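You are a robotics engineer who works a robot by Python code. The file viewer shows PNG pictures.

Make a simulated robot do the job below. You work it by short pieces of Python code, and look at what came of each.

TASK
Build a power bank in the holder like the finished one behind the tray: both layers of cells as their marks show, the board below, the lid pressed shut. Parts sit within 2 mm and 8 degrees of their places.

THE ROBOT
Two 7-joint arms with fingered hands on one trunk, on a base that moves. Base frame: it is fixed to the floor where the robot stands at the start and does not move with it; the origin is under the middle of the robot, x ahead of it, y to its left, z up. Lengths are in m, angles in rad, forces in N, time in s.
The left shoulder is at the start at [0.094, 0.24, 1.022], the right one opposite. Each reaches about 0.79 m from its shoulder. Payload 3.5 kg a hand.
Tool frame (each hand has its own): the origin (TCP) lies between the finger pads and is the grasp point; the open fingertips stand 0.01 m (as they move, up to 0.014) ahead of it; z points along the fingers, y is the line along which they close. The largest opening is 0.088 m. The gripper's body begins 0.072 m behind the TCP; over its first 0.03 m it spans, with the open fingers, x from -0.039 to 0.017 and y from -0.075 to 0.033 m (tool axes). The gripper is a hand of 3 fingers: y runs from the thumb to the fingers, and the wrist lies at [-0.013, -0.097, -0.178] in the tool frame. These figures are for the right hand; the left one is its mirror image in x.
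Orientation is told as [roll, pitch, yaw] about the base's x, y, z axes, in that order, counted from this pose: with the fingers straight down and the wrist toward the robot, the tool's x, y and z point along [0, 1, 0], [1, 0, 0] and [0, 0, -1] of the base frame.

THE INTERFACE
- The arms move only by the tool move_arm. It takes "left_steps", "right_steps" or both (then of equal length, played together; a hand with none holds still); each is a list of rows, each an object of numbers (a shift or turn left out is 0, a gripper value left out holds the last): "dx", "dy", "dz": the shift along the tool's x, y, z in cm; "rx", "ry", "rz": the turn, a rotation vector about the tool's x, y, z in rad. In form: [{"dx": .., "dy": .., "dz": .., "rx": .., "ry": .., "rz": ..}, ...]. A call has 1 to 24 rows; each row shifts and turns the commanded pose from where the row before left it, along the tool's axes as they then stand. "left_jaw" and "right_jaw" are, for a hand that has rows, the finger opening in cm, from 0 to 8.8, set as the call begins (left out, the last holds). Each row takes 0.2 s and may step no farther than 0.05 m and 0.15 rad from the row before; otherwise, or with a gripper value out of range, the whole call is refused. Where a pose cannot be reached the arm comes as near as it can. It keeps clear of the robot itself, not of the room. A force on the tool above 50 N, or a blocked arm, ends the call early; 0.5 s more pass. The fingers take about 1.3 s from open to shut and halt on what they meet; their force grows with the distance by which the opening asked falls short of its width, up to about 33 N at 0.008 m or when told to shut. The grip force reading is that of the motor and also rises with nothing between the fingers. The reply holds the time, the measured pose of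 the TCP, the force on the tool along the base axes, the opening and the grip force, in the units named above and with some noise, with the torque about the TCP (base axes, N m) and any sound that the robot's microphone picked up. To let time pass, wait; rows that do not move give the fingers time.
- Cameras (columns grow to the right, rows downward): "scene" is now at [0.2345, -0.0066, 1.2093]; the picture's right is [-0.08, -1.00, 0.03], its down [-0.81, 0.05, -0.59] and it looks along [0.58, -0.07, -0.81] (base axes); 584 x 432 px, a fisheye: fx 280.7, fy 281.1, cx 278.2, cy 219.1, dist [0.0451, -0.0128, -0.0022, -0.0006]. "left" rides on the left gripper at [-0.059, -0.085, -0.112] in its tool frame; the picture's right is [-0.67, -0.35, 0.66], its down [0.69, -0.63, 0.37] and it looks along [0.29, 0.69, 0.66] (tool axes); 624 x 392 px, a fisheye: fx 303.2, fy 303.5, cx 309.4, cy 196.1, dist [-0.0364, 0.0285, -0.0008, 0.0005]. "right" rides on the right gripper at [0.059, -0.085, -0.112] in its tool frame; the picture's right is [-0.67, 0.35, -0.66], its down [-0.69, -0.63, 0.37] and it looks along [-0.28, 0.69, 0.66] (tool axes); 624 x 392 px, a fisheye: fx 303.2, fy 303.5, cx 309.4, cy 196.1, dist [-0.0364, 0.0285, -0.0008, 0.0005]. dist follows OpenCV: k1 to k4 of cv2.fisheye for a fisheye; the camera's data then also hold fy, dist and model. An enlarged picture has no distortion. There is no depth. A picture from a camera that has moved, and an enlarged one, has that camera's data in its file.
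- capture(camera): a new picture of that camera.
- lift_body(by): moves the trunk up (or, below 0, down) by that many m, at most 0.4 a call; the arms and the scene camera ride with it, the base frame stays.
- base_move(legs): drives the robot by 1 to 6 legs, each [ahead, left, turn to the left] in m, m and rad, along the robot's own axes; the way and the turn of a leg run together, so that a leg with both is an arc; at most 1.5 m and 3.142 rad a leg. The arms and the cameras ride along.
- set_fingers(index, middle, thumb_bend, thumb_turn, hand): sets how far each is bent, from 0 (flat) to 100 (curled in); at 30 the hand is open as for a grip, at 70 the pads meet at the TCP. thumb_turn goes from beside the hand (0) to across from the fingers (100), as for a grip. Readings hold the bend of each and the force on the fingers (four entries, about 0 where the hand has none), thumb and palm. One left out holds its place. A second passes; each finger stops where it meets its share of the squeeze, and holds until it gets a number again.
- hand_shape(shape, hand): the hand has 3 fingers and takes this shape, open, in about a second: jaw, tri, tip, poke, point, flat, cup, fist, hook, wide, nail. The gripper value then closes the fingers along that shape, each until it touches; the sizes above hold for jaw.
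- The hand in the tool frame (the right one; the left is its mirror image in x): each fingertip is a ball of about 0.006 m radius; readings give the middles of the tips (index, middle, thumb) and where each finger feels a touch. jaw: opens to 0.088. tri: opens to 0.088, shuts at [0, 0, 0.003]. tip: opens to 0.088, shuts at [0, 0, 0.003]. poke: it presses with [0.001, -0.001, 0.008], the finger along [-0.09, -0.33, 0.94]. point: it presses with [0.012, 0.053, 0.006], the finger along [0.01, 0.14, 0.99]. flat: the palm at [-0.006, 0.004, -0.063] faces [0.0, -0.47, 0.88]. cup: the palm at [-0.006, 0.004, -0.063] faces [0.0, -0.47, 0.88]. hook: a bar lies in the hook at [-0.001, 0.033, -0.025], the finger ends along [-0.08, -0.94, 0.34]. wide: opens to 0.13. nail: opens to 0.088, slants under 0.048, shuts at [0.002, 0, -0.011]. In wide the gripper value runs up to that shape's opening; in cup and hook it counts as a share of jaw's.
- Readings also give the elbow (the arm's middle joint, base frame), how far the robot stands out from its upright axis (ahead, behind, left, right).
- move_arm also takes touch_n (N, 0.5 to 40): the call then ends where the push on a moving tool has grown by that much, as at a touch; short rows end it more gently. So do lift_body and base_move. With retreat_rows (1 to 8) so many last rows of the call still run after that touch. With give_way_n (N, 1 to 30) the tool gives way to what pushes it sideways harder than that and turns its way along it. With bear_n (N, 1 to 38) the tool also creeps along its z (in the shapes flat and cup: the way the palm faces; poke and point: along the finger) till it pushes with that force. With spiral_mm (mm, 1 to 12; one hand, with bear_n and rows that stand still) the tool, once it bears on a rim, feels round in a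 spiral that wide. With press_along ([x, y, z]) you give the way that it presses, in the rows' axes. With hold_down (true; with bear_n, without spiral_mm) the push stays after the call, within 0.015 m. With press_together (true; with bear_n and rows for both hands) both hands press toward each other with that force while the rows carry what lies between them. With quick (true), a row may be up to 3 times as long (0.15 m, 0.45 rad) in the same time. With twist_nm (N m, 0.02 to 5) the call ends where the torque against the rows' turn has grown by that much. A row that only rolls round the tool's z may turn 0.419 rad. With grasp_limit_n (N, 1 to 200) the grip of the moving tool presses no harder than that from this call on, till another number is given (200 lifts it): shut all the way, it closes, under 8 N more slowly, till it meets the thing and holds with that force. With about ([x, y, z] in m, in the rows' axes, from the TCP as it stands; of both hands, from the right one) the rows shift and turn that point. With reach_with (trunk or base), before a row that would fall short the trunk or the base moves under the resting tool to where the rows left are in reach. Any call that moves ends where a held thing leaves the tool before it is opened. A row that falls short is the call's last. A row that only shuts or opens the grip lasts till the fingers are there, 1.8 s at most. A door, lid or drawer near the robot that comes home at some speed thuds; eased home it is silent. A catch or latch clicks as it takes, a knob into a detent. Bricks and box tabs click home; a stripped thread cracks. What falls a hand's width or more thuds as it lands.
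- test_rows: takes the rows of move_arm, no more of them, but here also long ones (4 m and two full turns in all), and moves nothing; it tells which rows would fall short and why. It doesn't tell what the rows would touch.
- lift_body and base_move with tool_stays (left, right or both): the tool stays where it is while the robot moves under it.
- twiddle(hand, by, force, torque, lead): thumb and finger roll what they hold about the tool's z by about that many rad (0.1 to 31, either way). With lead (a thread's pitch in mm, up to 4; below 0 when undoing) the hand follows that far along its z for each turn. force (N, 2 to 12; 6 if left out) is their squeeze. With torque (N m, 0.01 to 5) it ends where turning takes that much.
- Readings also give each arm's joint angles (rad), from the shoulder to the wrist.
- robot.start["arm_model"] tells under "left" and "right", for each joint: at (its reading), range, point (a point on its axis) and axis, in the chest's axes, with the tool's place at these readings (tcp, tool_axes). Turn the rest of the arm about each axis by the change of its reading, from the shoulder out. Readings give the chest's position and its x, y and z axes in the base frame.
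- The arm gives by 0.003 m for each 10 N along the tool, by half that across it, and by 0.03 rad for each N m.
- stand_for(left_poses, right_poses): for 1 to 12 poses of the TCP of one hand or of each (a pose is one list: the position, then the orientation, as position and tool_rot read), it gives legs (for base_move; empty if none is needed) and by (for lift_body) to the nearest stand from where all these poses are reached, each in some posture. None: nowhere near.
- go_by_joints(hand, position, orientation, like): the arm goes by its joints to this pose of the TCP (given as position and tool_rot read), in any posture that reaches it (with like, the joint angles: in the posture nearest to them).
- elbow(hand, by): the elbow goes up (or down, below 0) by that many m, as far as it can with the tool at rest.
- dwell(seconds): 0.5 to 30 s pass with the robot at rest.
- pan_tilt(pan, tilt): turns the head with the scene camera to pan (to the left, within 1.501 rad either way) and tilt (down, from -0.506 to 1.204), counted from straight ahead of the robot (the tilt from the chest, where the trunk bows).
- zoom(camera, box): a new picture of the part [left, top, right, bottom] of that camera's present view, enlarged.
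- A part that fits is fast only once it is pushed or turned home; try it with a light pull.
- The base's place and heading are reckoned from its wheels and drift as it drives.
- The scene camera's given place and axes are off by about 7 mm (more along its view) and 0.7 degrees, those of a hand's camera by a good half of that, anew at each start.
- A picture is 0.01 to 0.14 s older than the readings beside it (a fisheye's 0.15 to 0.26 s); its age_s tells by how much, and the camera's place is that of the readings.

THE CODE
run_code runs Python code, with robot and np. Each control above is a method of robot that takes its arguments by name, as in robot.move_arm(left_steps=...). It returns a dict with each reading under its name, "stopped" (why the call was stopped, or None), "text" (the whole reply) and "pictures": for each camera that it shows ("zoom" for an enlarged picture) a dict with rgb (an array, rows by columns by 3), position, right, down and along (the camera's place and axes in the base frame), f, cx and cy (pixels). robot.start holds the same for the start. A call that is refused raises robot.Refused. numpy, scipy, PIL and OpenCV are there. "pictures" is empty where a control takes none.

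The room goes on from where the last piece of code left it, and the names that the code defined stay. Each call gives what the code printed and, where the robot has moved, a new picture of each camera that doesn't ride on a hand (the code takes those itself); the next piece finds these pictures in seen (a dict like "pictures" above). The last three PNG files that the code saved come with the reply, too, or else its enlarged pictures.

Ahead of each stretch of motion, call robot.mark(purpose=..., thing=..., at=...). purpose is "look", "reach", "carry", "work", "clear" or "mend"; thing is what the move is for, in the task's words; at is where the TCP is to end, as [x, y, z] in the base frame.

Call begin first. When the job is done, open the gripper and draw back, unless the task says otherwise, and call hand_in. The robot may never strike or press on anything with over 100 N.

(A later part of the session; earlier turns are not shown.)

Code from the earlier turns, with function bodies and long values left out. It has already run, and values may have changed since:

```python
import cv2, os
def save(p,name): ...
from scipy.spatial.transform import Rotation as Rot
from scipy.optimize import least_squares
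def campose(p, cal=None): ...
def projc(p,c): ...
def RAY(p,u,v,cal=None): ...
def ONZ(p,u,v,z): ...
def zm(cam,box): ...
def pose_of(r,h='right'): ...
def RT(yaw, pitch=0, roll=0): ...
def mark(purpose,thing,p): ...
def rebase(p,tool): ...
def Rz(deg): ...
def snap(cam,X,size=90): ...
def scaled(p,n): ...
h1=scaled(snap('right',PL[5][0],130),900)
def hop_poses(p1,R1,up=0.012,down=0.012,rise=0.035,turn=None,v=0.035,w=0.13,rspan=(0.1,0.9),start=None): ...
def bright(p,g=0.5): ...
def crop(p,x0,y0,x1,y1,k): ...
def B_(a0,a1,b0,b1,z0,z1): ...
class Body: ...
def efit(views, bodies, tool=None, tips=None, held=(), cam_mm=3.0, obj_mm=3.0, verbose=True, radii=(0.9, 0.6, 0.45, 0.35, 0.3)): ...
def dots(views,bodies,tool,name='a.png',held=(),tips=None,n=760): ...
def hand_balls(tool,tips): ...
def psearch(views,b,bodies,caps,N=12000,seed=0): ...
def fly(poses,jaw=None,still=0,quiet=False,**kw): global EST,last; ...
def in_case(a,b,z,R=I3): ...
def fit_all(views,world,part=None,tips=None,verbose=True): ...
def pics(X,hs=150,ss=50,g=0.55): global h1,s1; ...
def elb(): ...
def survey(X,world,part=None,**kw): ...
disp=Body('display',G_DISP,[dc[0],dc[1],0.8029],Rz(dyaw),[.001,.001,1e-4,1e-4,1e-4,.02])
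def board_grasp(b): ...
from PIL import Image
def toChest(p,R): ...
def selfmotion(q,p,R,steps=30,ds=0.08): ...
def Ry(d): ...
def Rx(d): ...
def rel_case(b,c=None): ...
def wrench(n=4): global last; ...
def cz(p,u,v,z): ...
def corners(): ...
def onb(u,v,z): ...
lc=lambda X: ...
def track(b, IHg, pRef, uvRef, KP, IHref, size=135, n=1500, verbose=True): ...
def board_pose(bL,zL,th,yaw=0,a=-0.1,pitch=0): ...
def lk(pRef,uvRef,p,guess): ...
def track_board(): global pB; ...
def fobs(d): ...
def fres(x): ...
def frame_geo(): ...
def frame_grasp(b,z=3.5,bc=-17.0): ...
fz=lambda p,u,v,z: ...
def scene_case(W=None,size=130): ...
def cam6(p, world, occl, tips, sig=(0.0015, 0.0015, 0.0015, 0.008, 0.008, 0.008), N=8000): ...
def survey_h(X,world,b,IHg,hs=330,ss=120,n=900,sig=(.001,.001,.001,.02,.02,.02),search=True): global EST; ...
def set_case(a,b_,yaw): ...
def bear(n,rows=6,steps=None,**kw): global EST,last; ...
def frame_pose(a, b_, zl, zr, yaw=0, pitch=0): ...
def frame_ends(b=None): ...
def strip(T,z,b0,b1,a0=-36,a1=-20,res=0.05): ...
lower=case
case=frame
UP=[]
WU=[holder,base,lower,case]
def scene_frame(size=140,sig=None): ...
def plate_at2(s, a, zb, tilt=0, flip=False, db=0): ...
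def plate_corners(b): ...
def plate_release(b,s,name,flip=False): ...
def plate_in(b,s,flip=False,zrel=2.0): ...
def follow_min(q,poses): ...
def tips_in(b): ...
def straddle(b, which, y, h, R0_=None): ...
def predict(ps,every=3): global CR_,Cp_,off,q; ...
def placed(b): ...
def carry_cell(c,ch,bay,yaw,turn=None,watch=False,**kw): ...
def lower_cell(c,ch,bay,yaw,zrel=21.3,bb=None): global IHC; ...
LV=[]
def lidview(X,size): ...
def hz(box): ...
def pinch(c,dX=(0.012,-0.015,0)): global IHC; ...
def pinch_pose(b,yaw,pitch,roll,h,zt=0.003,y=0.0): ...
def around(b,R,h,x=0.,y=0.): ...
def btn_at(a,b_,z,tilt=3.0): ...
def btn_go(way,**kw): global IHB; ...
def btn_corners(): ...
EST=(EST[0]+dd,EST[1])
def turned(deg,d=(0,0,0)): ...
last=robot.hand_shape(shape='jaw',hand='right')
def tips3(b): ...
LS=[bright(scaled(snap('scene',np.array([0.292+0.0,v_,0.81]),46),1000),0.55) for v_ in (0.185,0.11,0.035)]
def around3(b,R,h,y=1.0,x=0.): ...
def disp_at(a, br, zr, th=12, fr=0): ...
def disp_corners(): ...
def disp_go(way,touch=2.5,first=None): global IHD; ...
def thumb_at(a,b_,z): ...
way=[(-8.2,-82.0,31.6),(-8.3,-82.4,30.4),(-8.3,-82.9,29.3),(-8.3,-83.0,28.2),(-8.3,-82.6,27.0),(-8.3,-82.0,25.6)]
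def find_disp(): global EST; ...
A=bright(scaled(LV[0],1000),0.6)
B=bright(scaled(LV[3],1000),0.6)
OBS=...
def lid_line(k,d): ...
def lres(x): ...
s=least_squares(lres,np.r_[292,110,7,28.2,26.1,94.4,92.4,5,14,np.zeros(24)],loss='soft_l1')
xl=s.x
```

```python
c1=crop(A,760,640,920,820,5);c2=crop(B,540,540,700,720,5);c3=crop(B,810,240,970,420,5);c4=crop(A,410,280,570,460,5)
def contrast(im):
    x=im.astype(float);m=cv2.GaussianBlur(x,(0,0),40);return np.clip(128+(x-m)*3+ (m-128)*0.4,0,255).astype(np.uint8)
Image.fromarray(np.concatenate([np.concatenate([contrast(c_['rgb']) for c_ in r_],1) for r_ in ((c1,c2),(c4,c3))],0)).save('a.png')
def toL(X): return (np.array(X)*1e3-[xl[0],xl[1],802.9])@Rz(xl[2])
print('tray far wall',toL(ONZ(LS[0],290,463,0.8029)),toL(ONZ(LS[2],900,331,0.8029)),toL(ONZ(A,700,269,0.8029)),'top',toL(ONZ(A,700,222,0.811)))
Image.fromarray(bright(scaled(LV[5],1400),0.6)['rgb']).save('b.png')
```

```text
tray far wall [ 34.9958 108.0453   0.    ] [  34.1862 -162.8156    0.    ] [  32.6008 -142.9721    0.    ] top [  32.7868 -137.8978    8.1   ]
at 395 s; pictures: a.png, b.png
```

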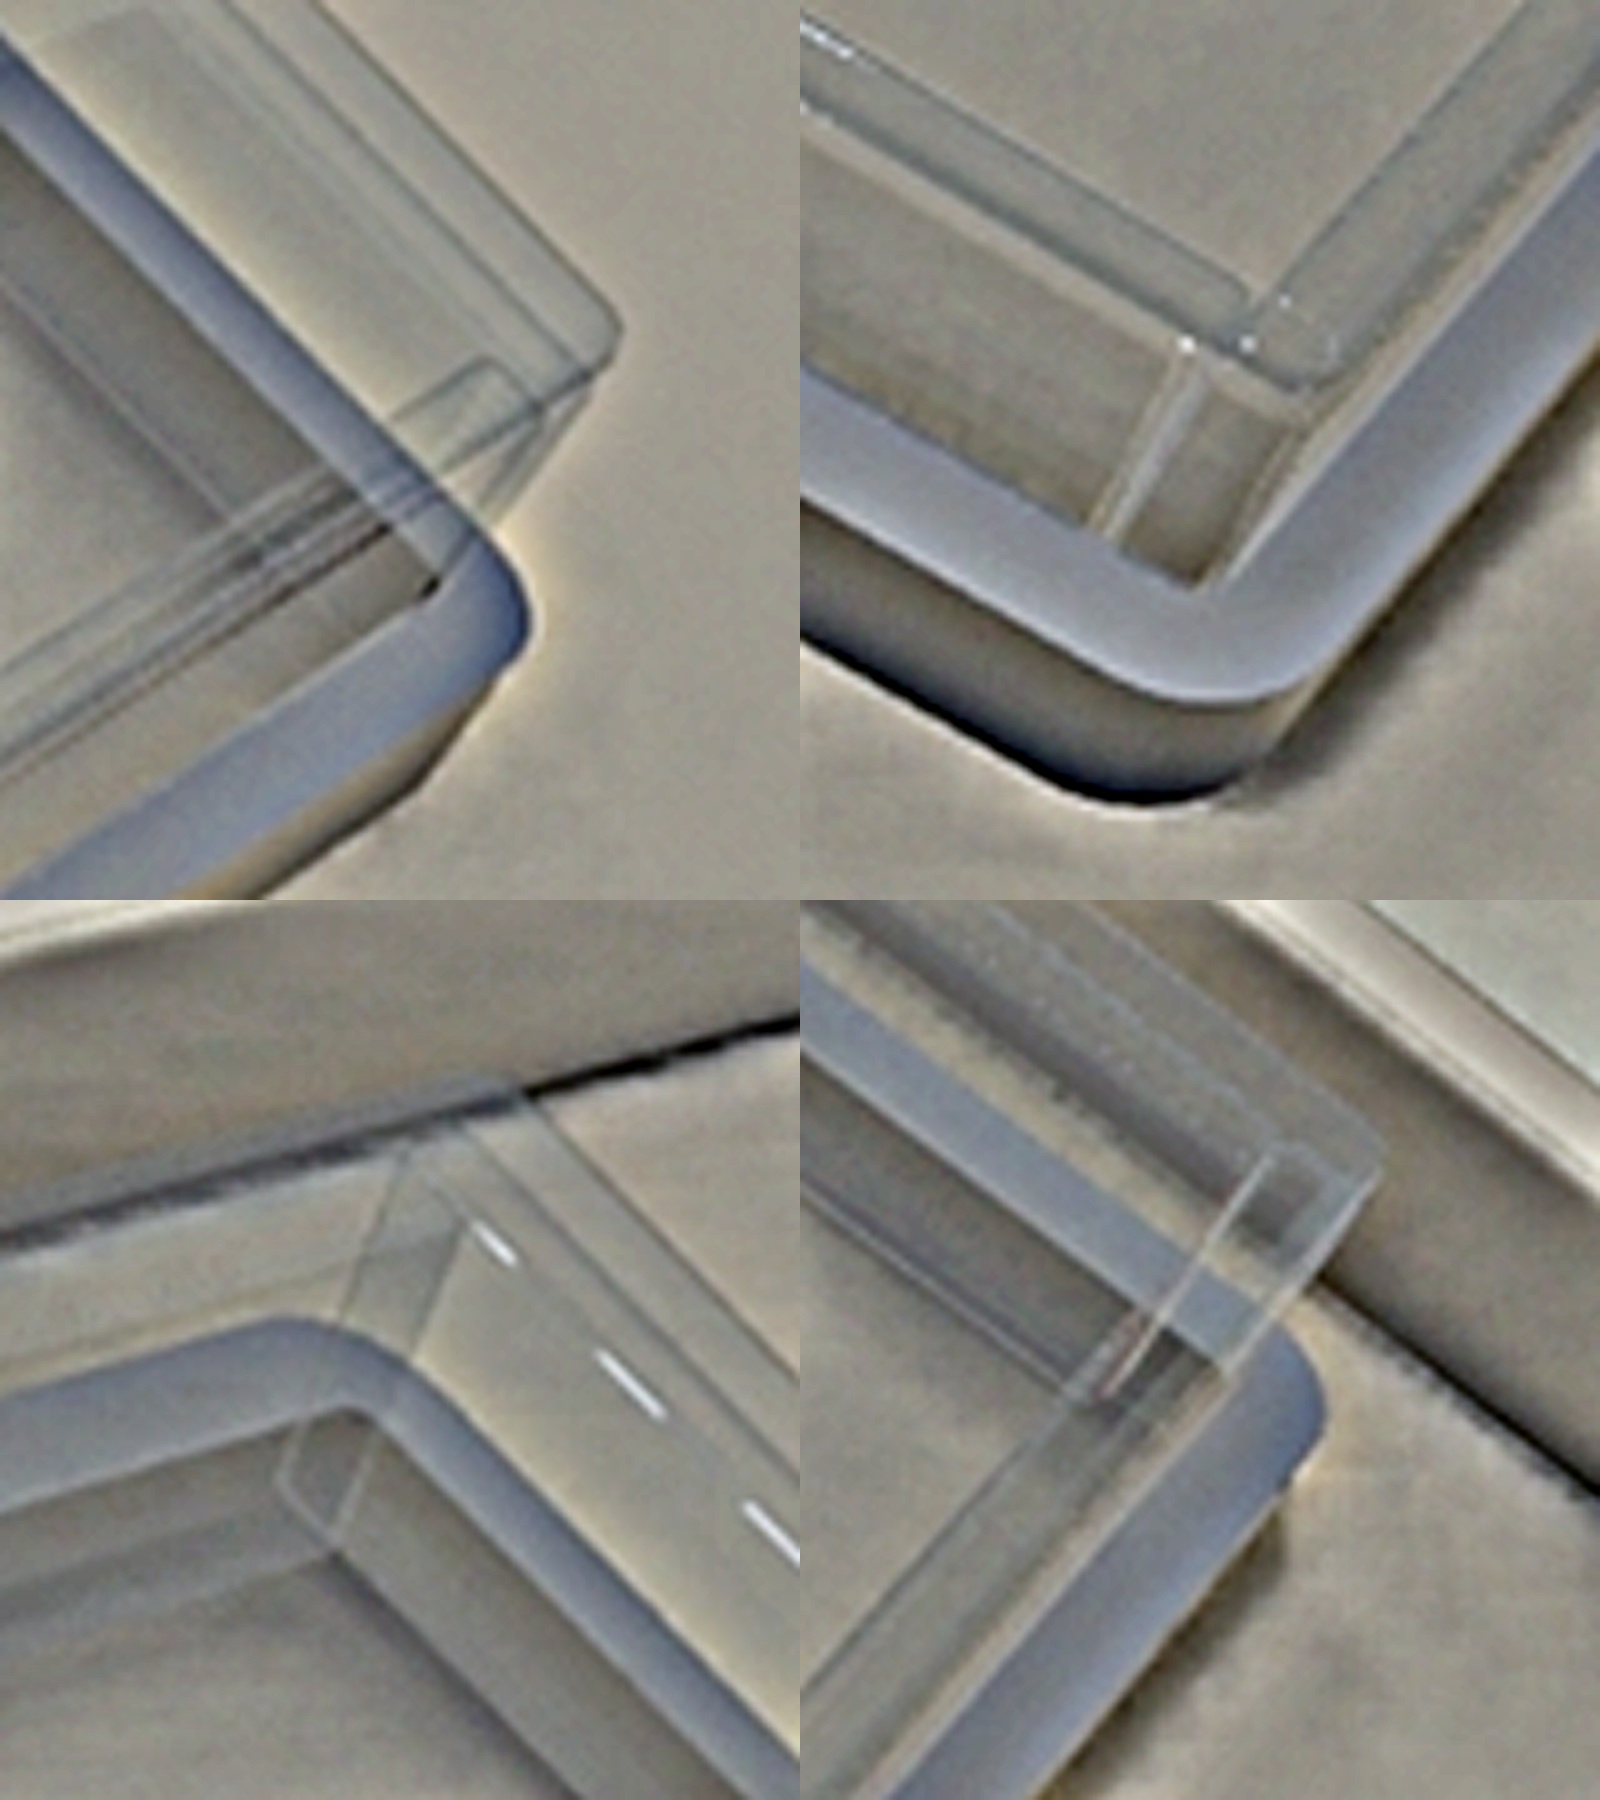

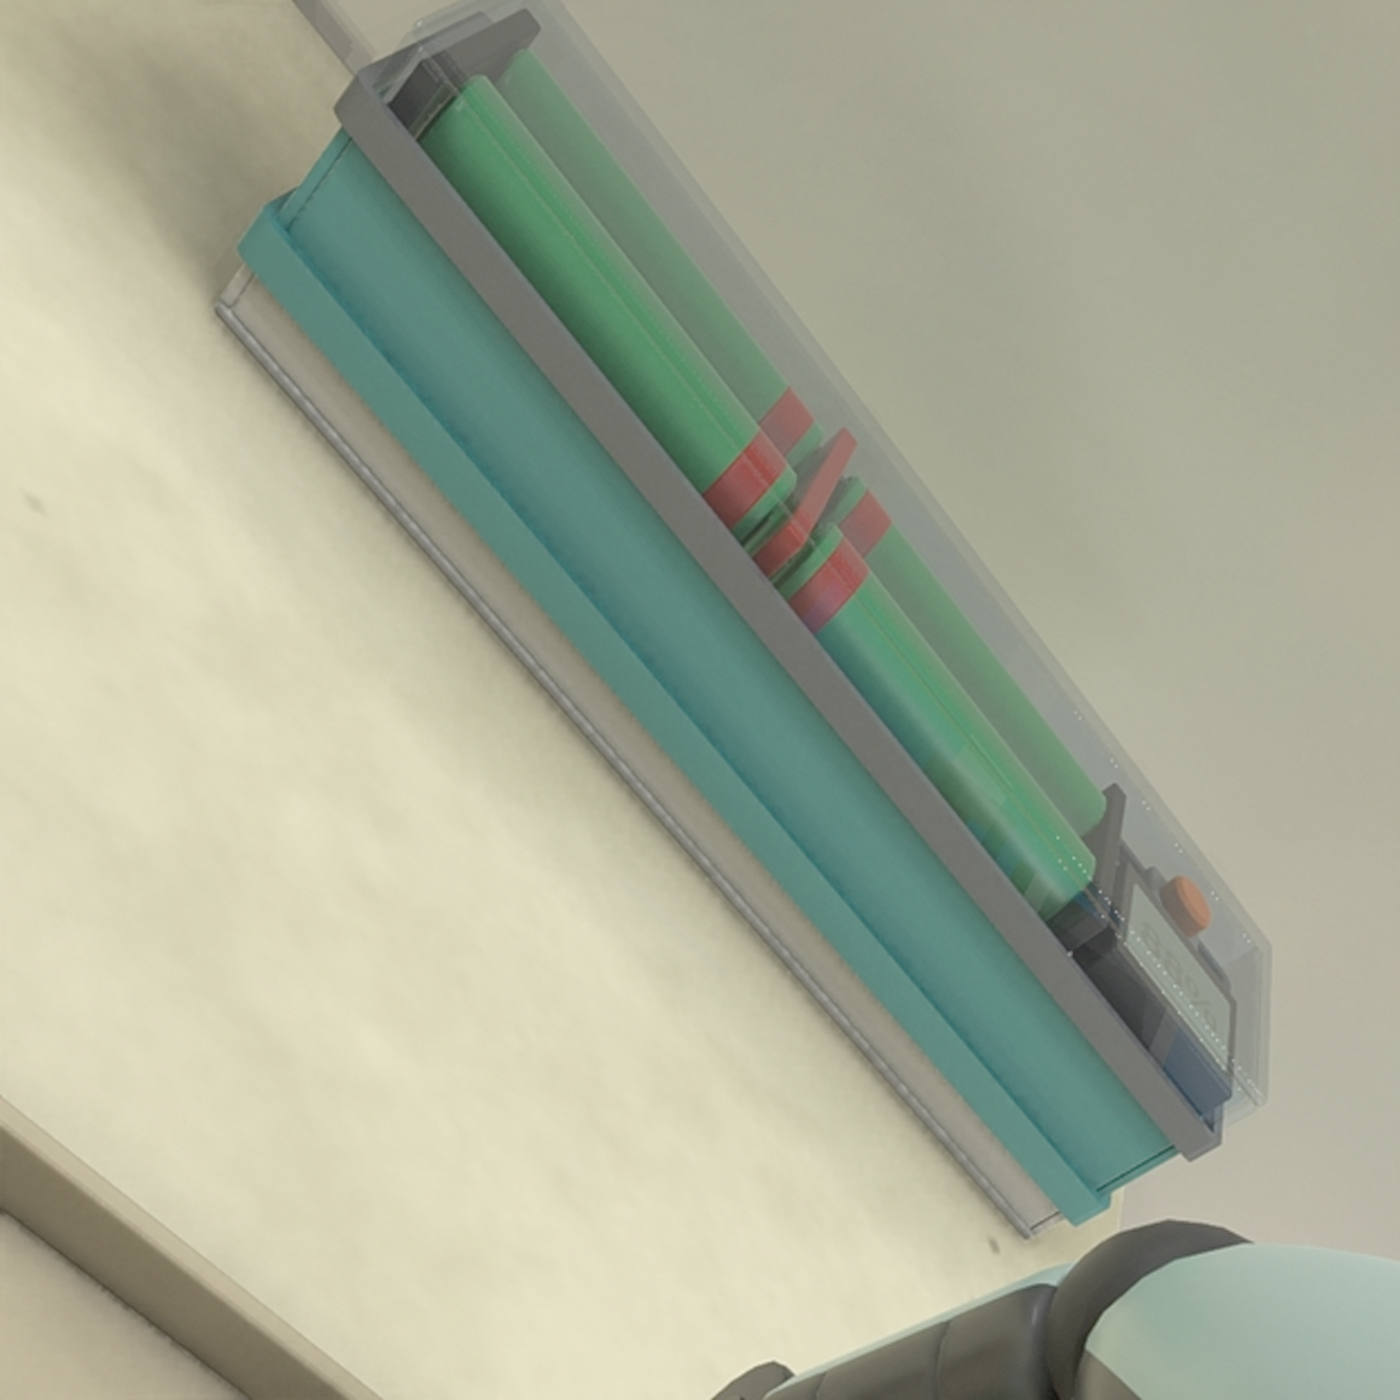

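```python
SS=bright(scaled(zm('scene',[270,52,346,128]),1400),0.6);SH=bright(scaled(LV[5],1400),0.6)
Image.fromarray(cv2.resize(SS['rgb'][480:980,100:1400],None,fx=1.5,fy=1.5,interpolation=cv2.INTER_CUBIC)).save('a.png')
Image.fromarray(np.concatenate([crop(SH,190,0,550,360,2.5)['rgb'],crop(SH,960,900,1320,1260,2.5)['rgb']],1)).save('b.png')
for g in lower.geo[:8]: print(g[0],((g[1]-g[2])*1e3).round(1),((g[1]+g[2])*1e3).round(1))
print(lower.p,case.p)
```

```text
box [  24.1 -107.9   -2. ] [25.9 72.6  9.3]
box [ -26.  -107.9   -2. ] [-24.3  72.6   9.3]
box [-26.   72.6  -2. ] [25.9 74.6  9.3]
box [ -26.  -109.8   -2. ] [  25.9 -107.9    9.3]
box [-1.6  2.4  0. ] [ 1.3 67.9  8.5]
box [20.8  2.4  0. ] [23.6 67.9  8.5]
box [-24.    2.4   0. ] [-21.2  67.9   8.5]
box [ -1.6 -68.3   0. ] [ 1.3 -2.7  8.5]
[-0.0091  0.019   0.8124] [-0.0096  0.0196  0.8339]
at 395 s; pictures: a.png, b.png
```

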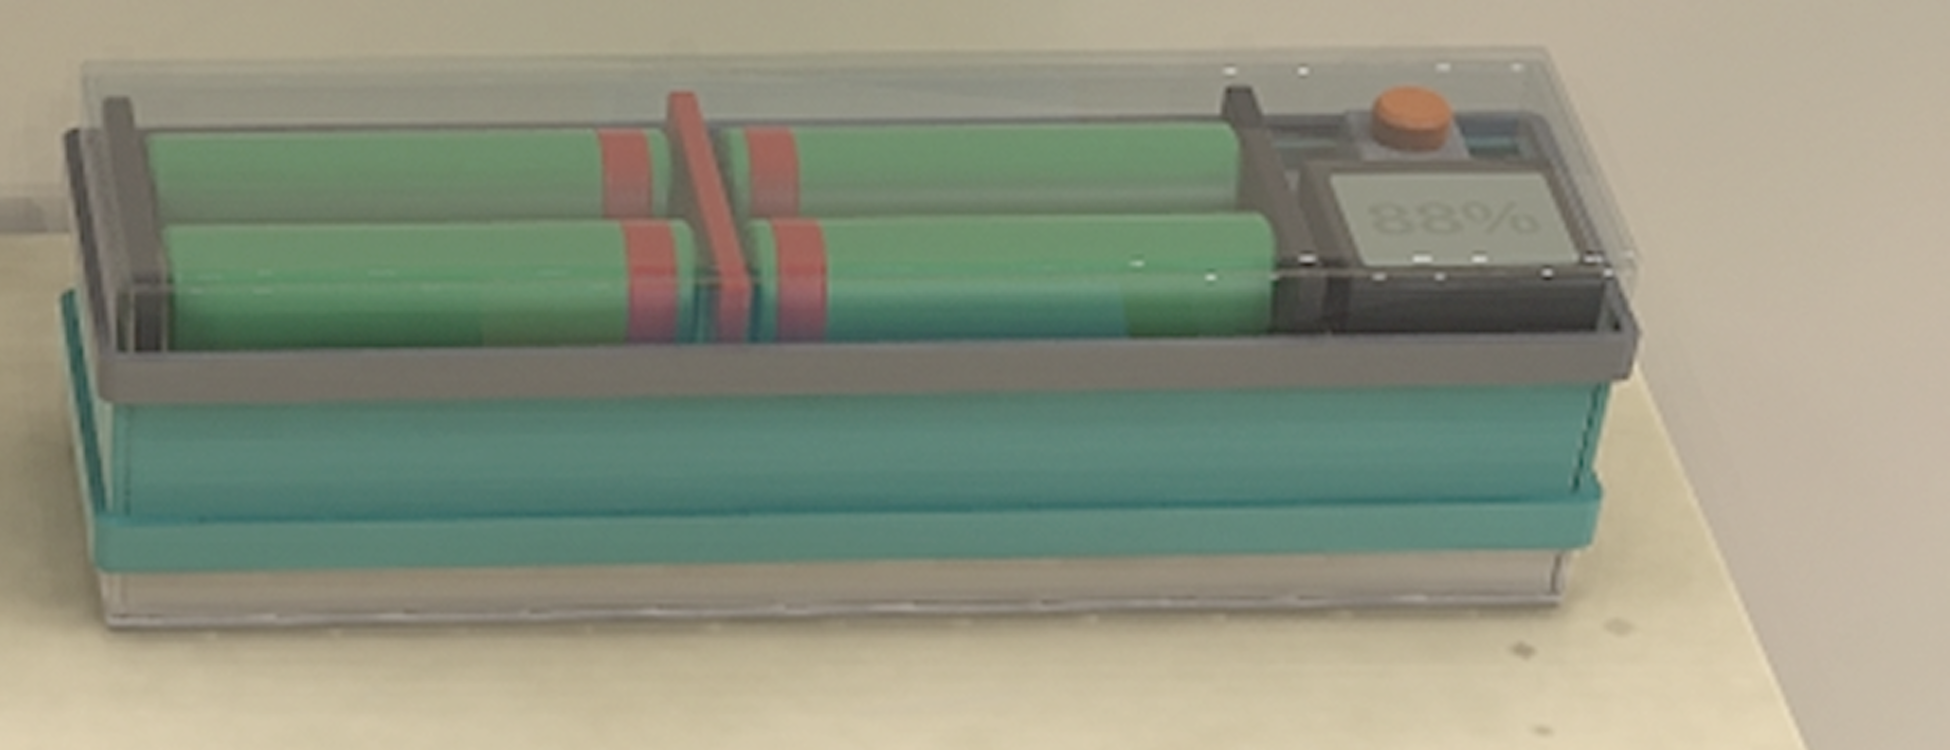

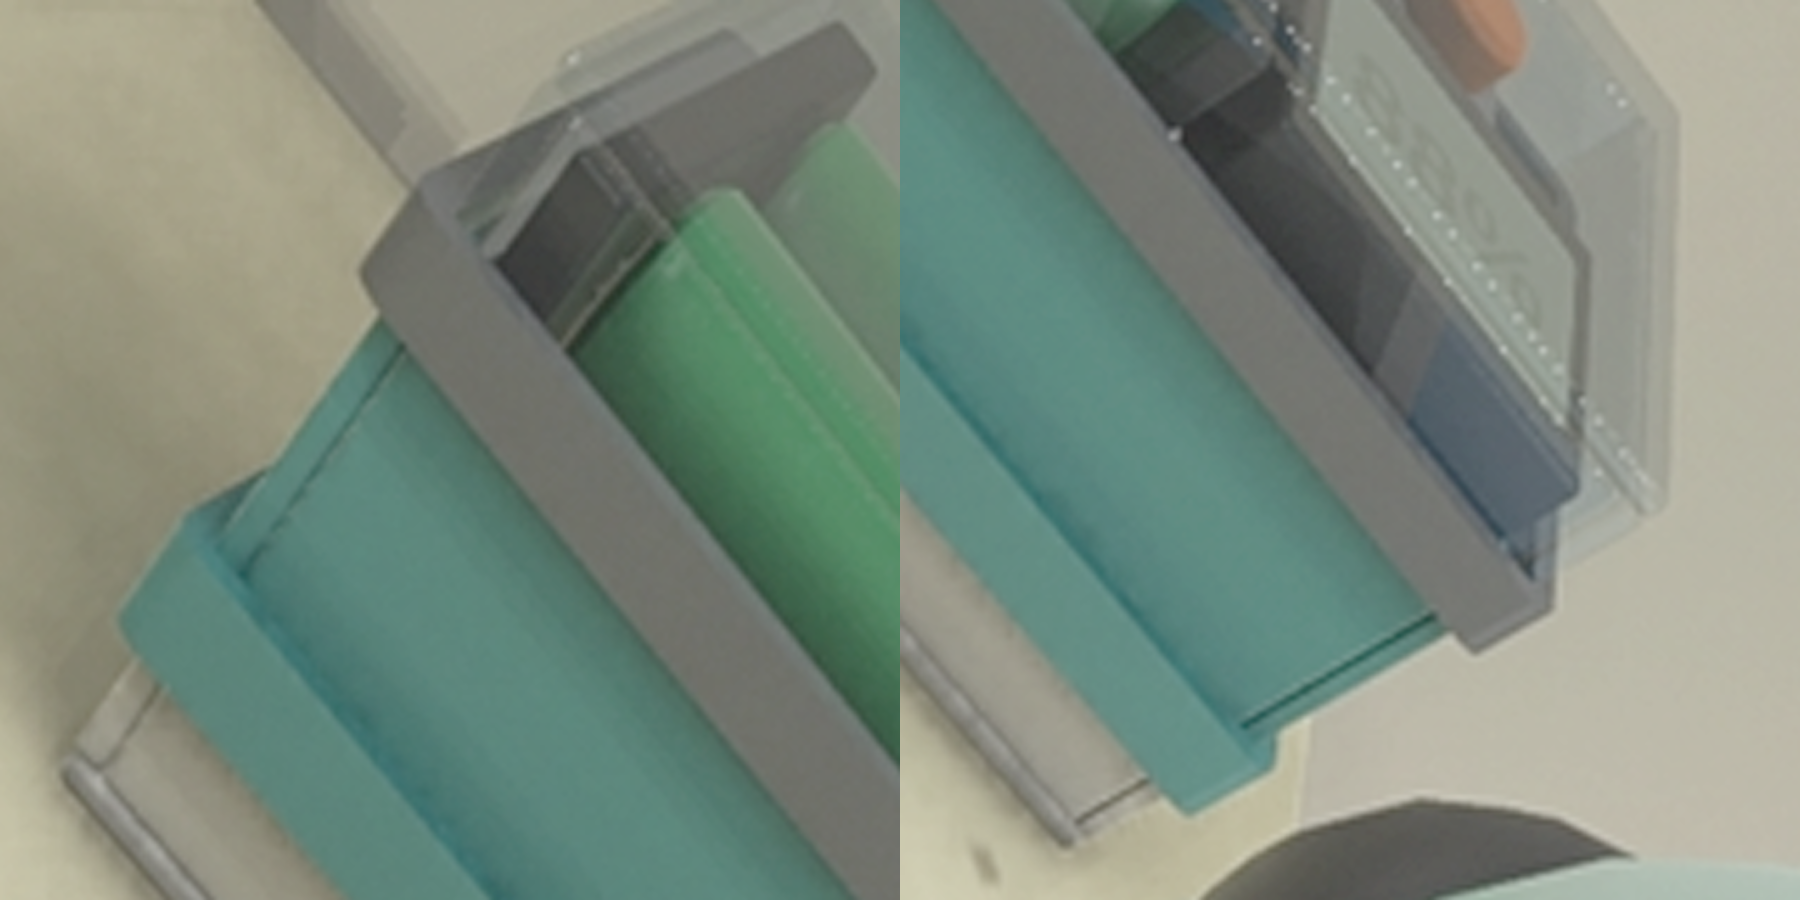

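```python
f1=lambda pts:[(100+x/1.5,480+y/1.5) for x,y in pts]
fL=lambda pts:[(190+x/2.5,y/2.5) for x,y in pts]
fR=lambda pts:[(960+(x-900)/2.5,900+y/2.5) for x,y in pts]
SO=[(SS,{'sb':f1([(115,572),(1580,547)]),'j':f1([(135,518),(1565,493)]),'rb':f1([(120,403),(1615,381)]),'rt':f1([(120,359),(1620,338)]),'cb':f1([(120,630),(1550,607)]),'L':f1([(110,505),(115,410)]),'Rr':f1([(1594,470),(1610,390)])}),
(SH,{'sb':fL([(140,660),(345,898)])+fR([(902,488),(1180,802)]),'j':fL([(250,582),(530,898)])+fR([(902,340),(1240,727)]),'rb':fL([(375,300),(855,898)])+fR([(935,2),(1470,647)]),'rt':fL([(440,220),(898,773)])+fR([(1010,2),(1520,598)]),'cb':fL([(66,778),(175,898)])+fR([(902,655),(1060,842)]),'L':fL([(222,532),(378,320)]),'Rr':fR([(1280,730),(1448,632)])})]
def sres(x):
    L={'sb':(-28.2,x[4]),'j':(-26.1,-8.5),'rb':(-28.3,x[5]),'rt':(-28.3,x[6]),'cb':(-26.0,-23.5)};out=[(x[3]-823.5)/1.0]
    for i,(p,O_) in enumerate(SO):
        o,R=campose(p);a=x[7+6*i:13+6*i];o2=o+a[:3]/1e3;R2=Rot.from_rotvec(a[3:]/1e3).as_matrix()@R
        out+=list(a/np.array([1,1,1,4,4,4] if i else [.5,.5,.5,1,1,1]))
        for k,uvs in O_.items():
            E=[(-26.1,92.4,-8),(-26.1,92.4,8)] if k=='L' else [(-26.1,-92.4,-8),(-26.1,-92.4,8)] if k=='Rr' else [(L[k][0],-90,L[k][1]),(L[k][0],90,L[k][1])]
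            X=(np.array(E)@Rz(x[2]).T+[x[0],x[1],x[3]])/1e3;n_=np.cross(X[0]-o2,X[1]-o2)@R2;n_/=np.hypot(n_[0],n_[1])
            for u_,v_ in uvs: out.append(n_@np.array([u_-p['cx'],v_-p['cy'],p['f']])/1.5)
    return np.array(out)
X0=ONZ(SS,650,880,0.8)*1e3;print(X0)
s=least_squares(sres,np.r_[X0[0]+26,X0[1],0,823.5,-14.7,8,14,np.zeros(12)],loss='soft_l1');print(s.x.round(2),np.abs(s.fun).max(),np.sqrt(np.diag(np.linalg.inv(s.jac.T@s.jac)))[:7].round(2))
xs=s.x
def on_face(p,u_,v_,a):
    o,d=RAY(p,u_,v_);o=(o*1e3-[xs[0],xs[1],xs[3]])@Rz(xs[2]);d=d@Rz(xs[2]);return o+d*(a-o[0])/d[0]
print('glass top far',on_face(SS,*f1([(800,54)])[0],26.1),'plate top far',on_face(SS,*f1([(682,92)])[0],23.3))
```

```text
[506.5468 -41.5602 800.    ]
[527.23 -42.62   0.69 823.87 -14.72   6.54  11.62   0.12  -0.07  -0.14   0.25   0.15  -0.18  -0.53   0.3    0.22 -12.27   1.62   1.79] 8.477361439117955 [0.99 0.9  0.17 0.72 0.17 0.16 0.19]
glass top far [26.1     2.8515 20.7705] plate top far [23.3    17.8001 17.6409]
at 395 s; pictures: none, as the robot has not moved
```

```python
SO[1][1]['sb']=fL([(140,648),(345,898)])+fR([(902,488),(1180,802)])
SO[1][1]['j']=fL([(245,580),(492,898)])+fR([(902,340),(1240,727)])
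s=least_squares(sres,np.r_[xs[:4],-14.7,8,13,np.zeros(12)],loss='soft_l1');xs=s.x;print(s.x.round(2),(s.fun*1.5).round(1))
ims=[]
for i,(p,_) in enumerate(SO):
    im=p['rgb'].copy();o,R=campose(p);a=xs[7+6*i:13+6*i];o2=o+a[:3]/1e3;R2=Rot.from_rotvec(a[3:]/1e3).as_matrix()@R
    for a_,z in((-28.2,xs[4]),(-26.1,-8.5),(-28.3,xs[5]),(-28.3,xs[6]),(-26,-23.5),(26.1,21.0),(-26.1,21.0)):
        X=(np.array([(a_,b_,z) for b_ in np.arange(-92,93,4.)])@Rz(xs[2]).T+[xs[0],xs[1],xs[3]])/1e3
        for q_ in projc(p,(X-o2)@R2): cv2.circle(im,tuple((q_*16).astype(int)),14,(255,0,255),-1,cv2.LINE_AA,4)
    ims.append(im)
Image.fromarray(cv2.resize(ims[0][480:980,100:1400],None,fx=1.5,fy=1.5,interpolation=cv2.INTER_CUBIC)).save('a.png');Image.fromarray(ims[1]).save('b.png')
```

```text
[527.27 -42.58   0.68 823.74 -14.47   6.67  11.76   0.12  -0.06  -0.13   0.32   0.14  -0.17  -0.54   0.25   0.3  -12.18   1.75   2.07] [  0.4   0.4  -0.2  -0.4   0.5   0.2  -0.3  -0.7   0.1  -2.3  -0.4  -0.4   0.2   1.1   1.5   0.7  -0.1  -1.7  -0.1   1.5   0.1  -0.8   0.4   0.4  -4.6   0.7
   0.8   0.7  -2.1  -0.2   2.6  -0.1  -6.6  -4.   -0.5   0.9  -1.4  -0.9   2.   -0.3   3.8 -12.7  -3.1   1.1   2.5   3.3   1.8  -1.4   1.1   0.4  -0.1]
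at 395 s; pictures: a.png, b.png
```

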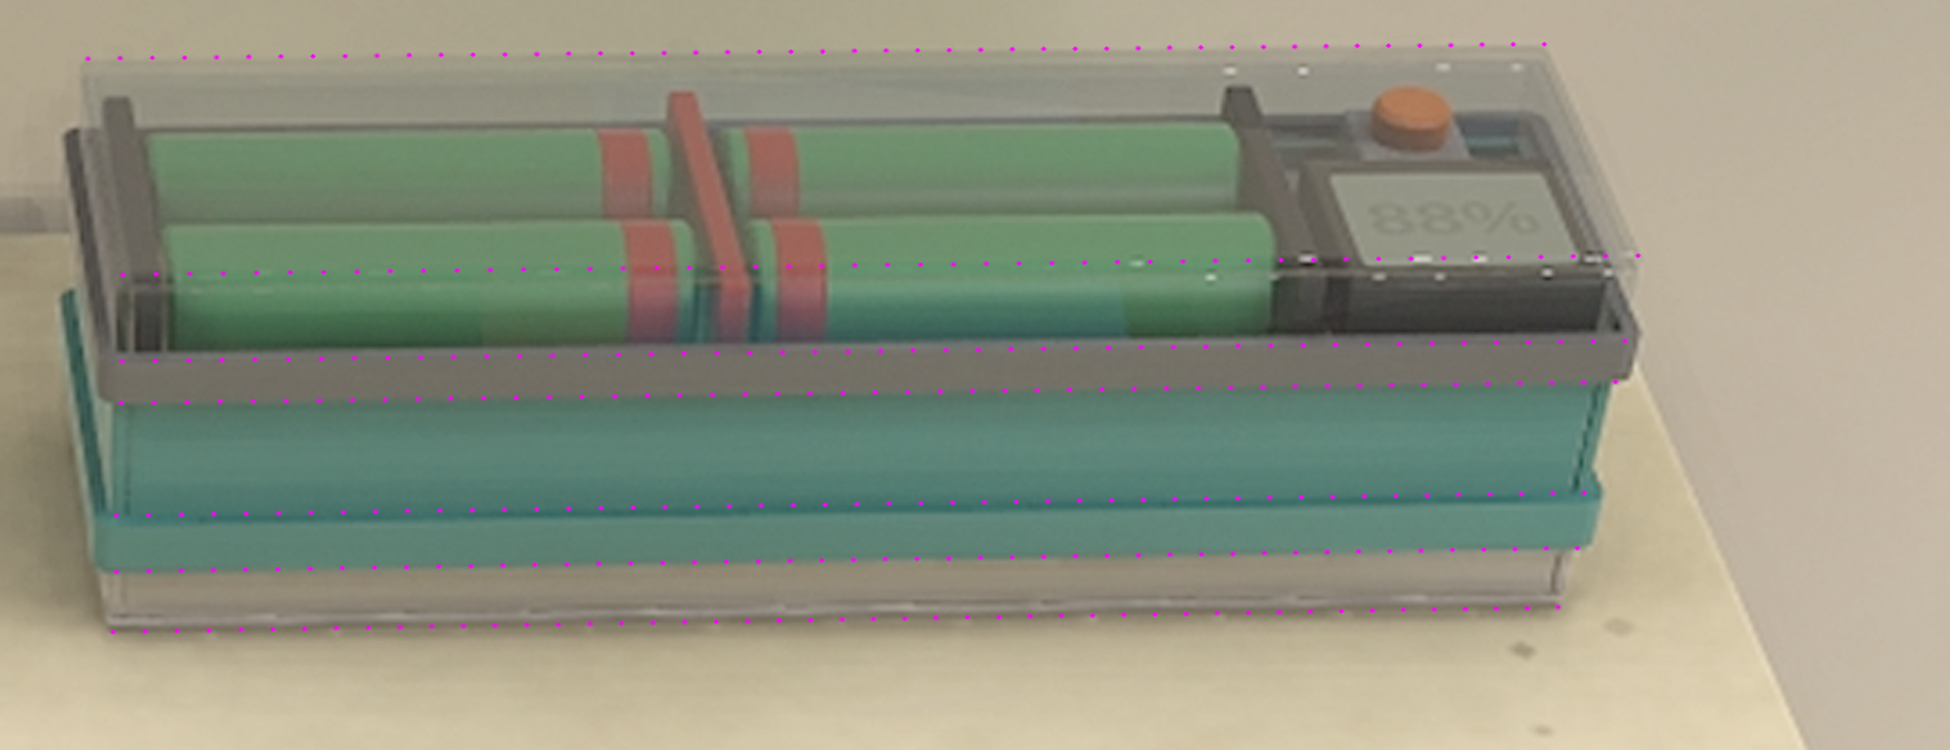

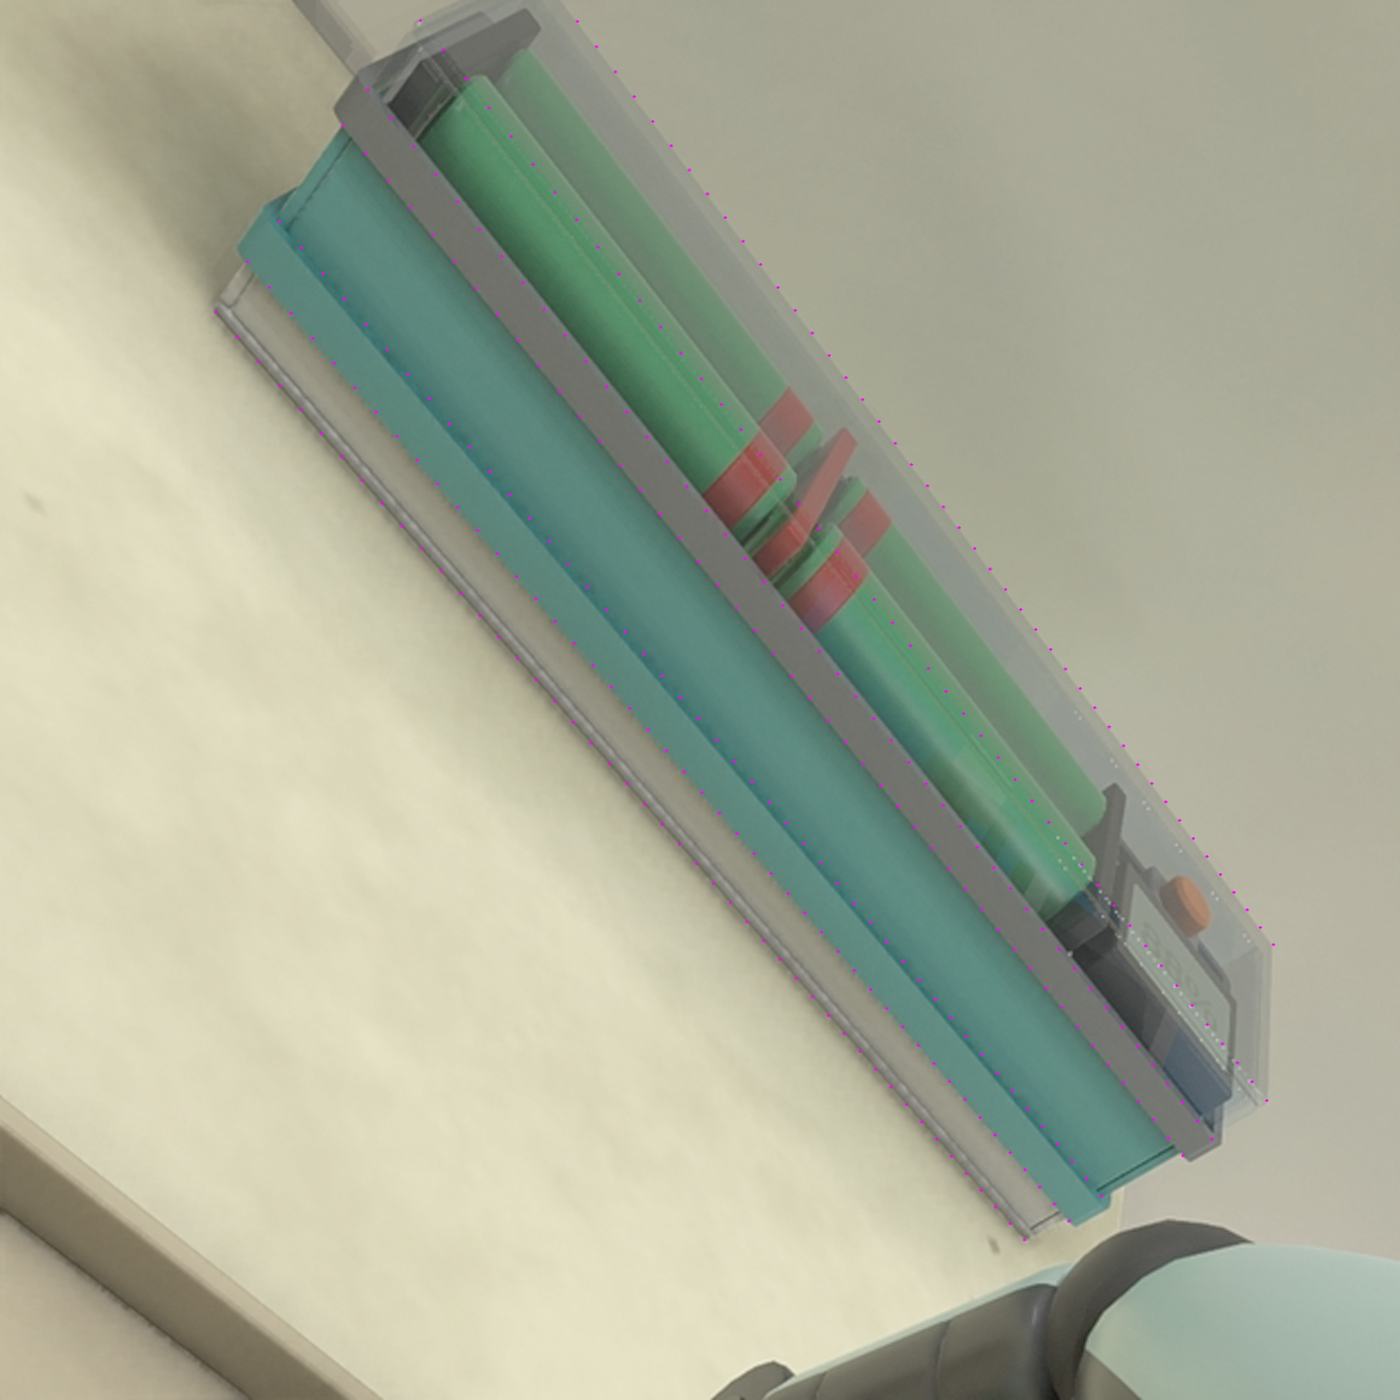

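```python
def lid_geo(z0):
    return [B_(-28.37,-26.16,-93.3,93.3,z0,5.2),B_(26.16,28.37,-93.3,93.3,z0,5.2),B_(-26.9,26.9,92.7,94.8,z0,5.2),B_(-26.9,26.9,-94.8,-92.7,z0,5.2)]
lid=Body('lid',lid_geo(0.9),np.array([xl[0],xl[1],802.0])/1e3,Rz(xl[2]),None);lid.use=True;lid.half=0.1
def in_lid(a,b_,z): return lid.p+lid.R@np.array([a,b_,z])/1e3
R=RT(xl[2]);hv=(in_lid(-4,1,35),R);print(hv[0]*1e3)
ps=hop_poses(*hv,up=0.012,down=0.008,rise=0.012,v=0.035,w=0.13,rspan=(0.05,0.9),start=EST);o=predict(ps+[(in_lid(-9,1,13.5),R)],3)
mark('reach','lid',in_lid(-9,1,13.7))
fly(ps,jaw=6.0,still=3);print(elb(),last['right_fingertips'])
survey(in_lid(0,5,5),[lid],hs=380,ss=105,n=900);tips3(lid)
```

```text
[290.4324 112.62   837.    ]
0 -90.0 [ 2.15  1.2  -1.77  2.25 -2.12  2.01 -0.81] [-0.112 -0.29   1.156] [-0.038 -0.031  1.058]
3 -79.0 [ 2.2   1.17 -1.79  2.22 -2.16  1.98 -0.97] [-0.11  -0.28   1.166] [-0.035 -0.021  1.067]
6 -58.0 [ 2.22  1.03 -1.82  2.04 -2.24  1.84 -1.27] [-0.088 -0.243  1.169] [0.    0.01  1.067]
9 -36.0 [ 2.17  0.85 -1.8   1.72 -2.26  1.62 -1.61] [-0.062 -0.195  1.154] [0.063 0.047 1.062]
12 -15.0 [ 2.08  0.65 -1.74  1.31 -2.19  1.35 -2.02] [-0.04  -0.145  1.119] [0.132 0.075 1.052]
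15 7.0 [ 1.98  0.48 -1.64  0.91 -2.03  1.09 -2.55] [-0.031 -0.103  1.077] [0.184 0.082 1.037]
18 7.0 [ 1.91  0.42 -1.65  0.84 -2.05  1.03 -2.53] [-0.03  -0.092  1.052] [0.188 0.087 0.998]
18 7.0 [ 1.91  0.42 -1.65  0.84 -2.05  1.03 -2.53] [-0.03  -0.092  1.052] [0.188 0.087 0.998]
t 399.7 read [291.2 114.7 840.5] [ 7.  -0.1  0.4] est [290.4 112.6 837. ] F [ 0.6  0.3 -0.2] w 0.0607 g 0.1 ff [0.0, 0.0, 0.0, 0.1, 0.0, 0.0] 
   > right_mean force: [0.28, -0.11, -0.02]
   > stops so far: 1
[-0.0296 -0.0887  1.0647] [[0.0053, 0.0357, 0.0044], [-0.0104, 0.0364, 0.0034], [-0.0003, -0.0361, 0.0032]]
coarse [3.5 4.7 3.7]
tool off [-1.2 -0.7  1.3  4.2 -6.1 -2.4] true [292.5 117.  843.4] [ 6.98 -0.38  0.2 ]
   [('right', 'lid', 864, 933, 0.14), ('scene', 'lid', 1350, 1391, 0.13)]
   true-read [1.3 2.3 2.9]
     index [34.38 10.31 37.24]
     middle [35.03 -5.39 38.19]
     thumb [-37.44   4.88  37.95]
at 400 s; pictures: scene, a.png
```

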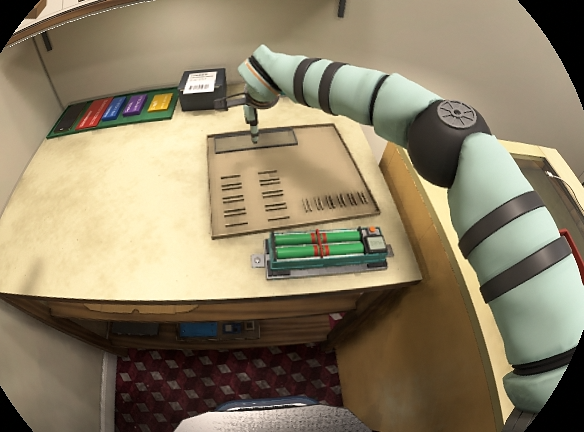

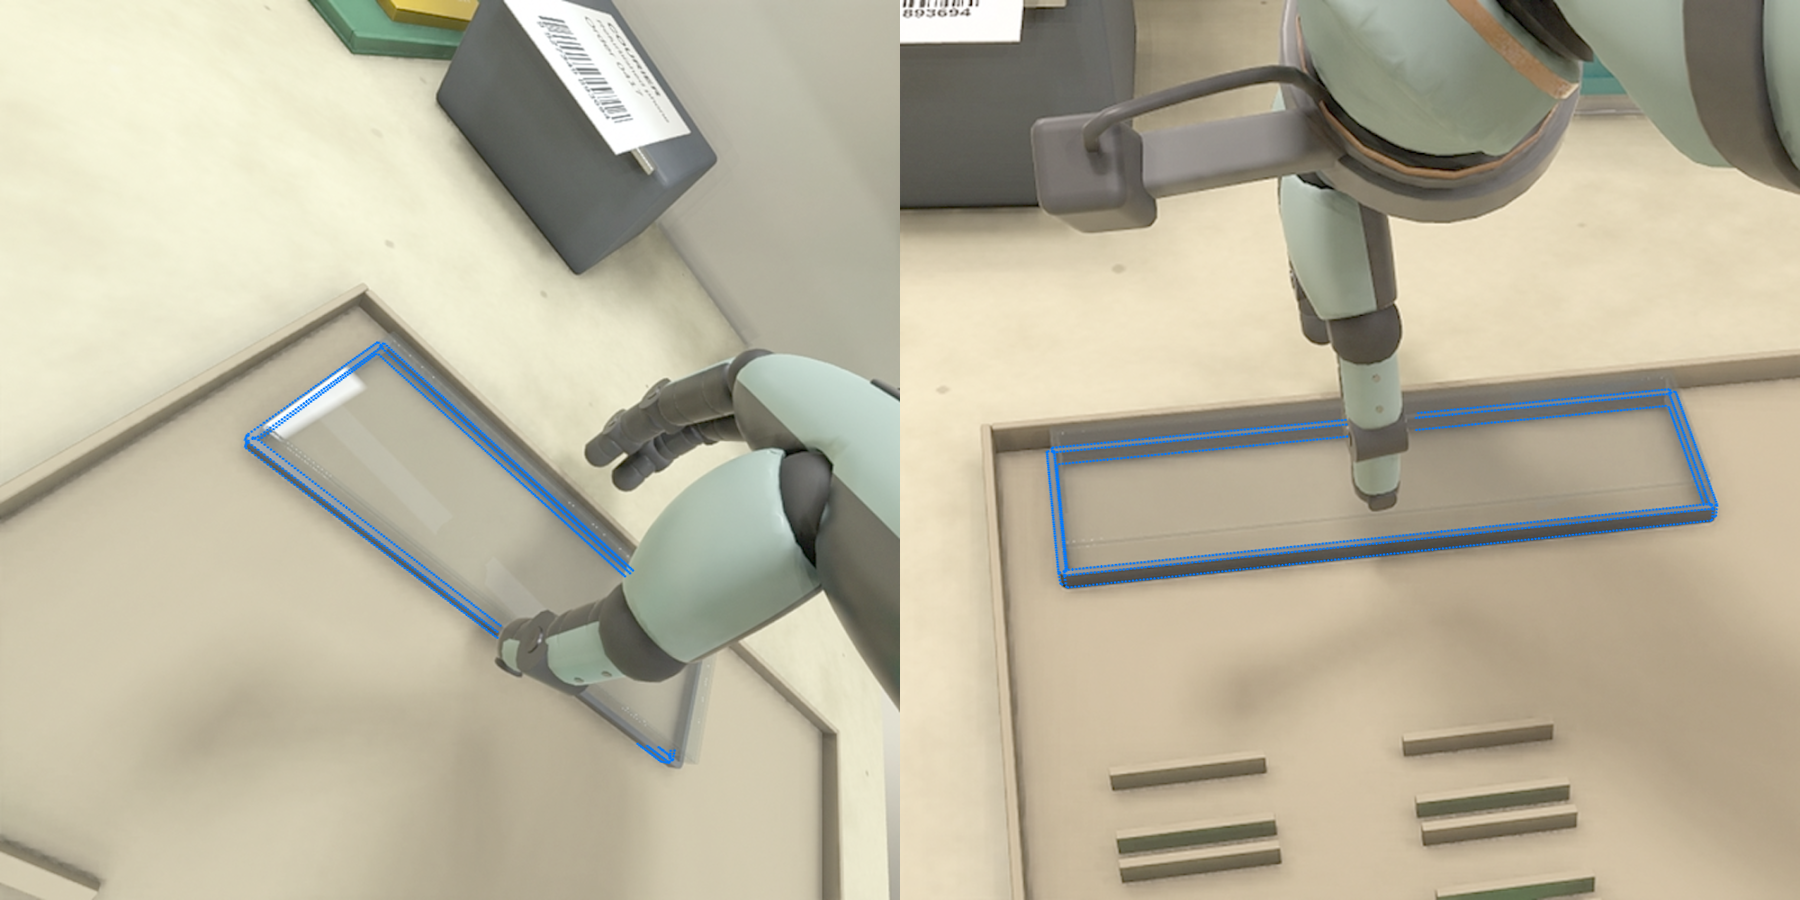

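```python
hand_balls0=hand_balls
def hand_balls(tool,tips):
    pt,Rt=tool;i,m,t=np.array(tips);out=[]
    chains=[([i,i+[0,.0073,-.0123],[0.009,0.024+0.45*i[1],-.027],[0.012,.033,-.055]],[.0062,.008,.009,.010]),([m,m+[0,.0115,-.010],[-0.012,.030+0.45*m[1],-.027],[-.014,.033,-.055]],[.0062,.008,.009,.010]),
            ([t,t+[0,-.002,-.016],[0,-.004+1.0*t[1],-.036],[0,-.020+0.4*t[1],-.056],[0,-.028,-.075]],[.0075,.009,.009,.013,.015]),([[0,.02,-.075],[-.003,-.02,-.092],[-.008,-.06,-.13]],[.018,.020,.034])]
    for pts,rs in chains:
        for k in range(len(pts)-1):
            for s in np.linspace(0,1,5): out.append((pt+Rt@(np.array(pts[k])*(1-s)+np.array(pts[k+1])*s),rs[k]*(1-s)+rs[k+1]*s))
    return out
# tray's far and left walls from the scene picture
sc=bright(scaled(snap('scene',in_lid(10,-20,5),135),1500),0.55)
h2=rebase(bright(scaled(snap('right',in_lid(0,5,5),380),1400),0.55),EST)
tips=last['right_fingertips']
E_=(pose_of(last)[0]+[0.002,0.001,-0.001],EST[1]);rebase(h2,E_)
E_=cam6(h2,[lid],[],tips);rebase(h2,E_);E_=efit([h2,sc],[lid],tips=tips,cam_mm=0.3);print((E_[0]-pose_of(last)[0])*1e3)
dots([h2],[lid],E_,'a.png',n=1400);save(sc,'b.png')
```

```text
cam6 [ 0.3 -1.5 -1.7 -9.4 16.9 -1.2] 2.01
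tool off [-0.1 -0.1 -0.3  0.8 -6.7  1. ] true [292.8 117.  841. ] [ 7.1  -1.79  0.61]
   [('right', 'lid', 1016, 1132, 0.11), ('scene', 'lid', 1352, 1389, 0.14)]
[1.5278 2.3515 0.4727]
at 400 s; pictures: a.png, b.png
```

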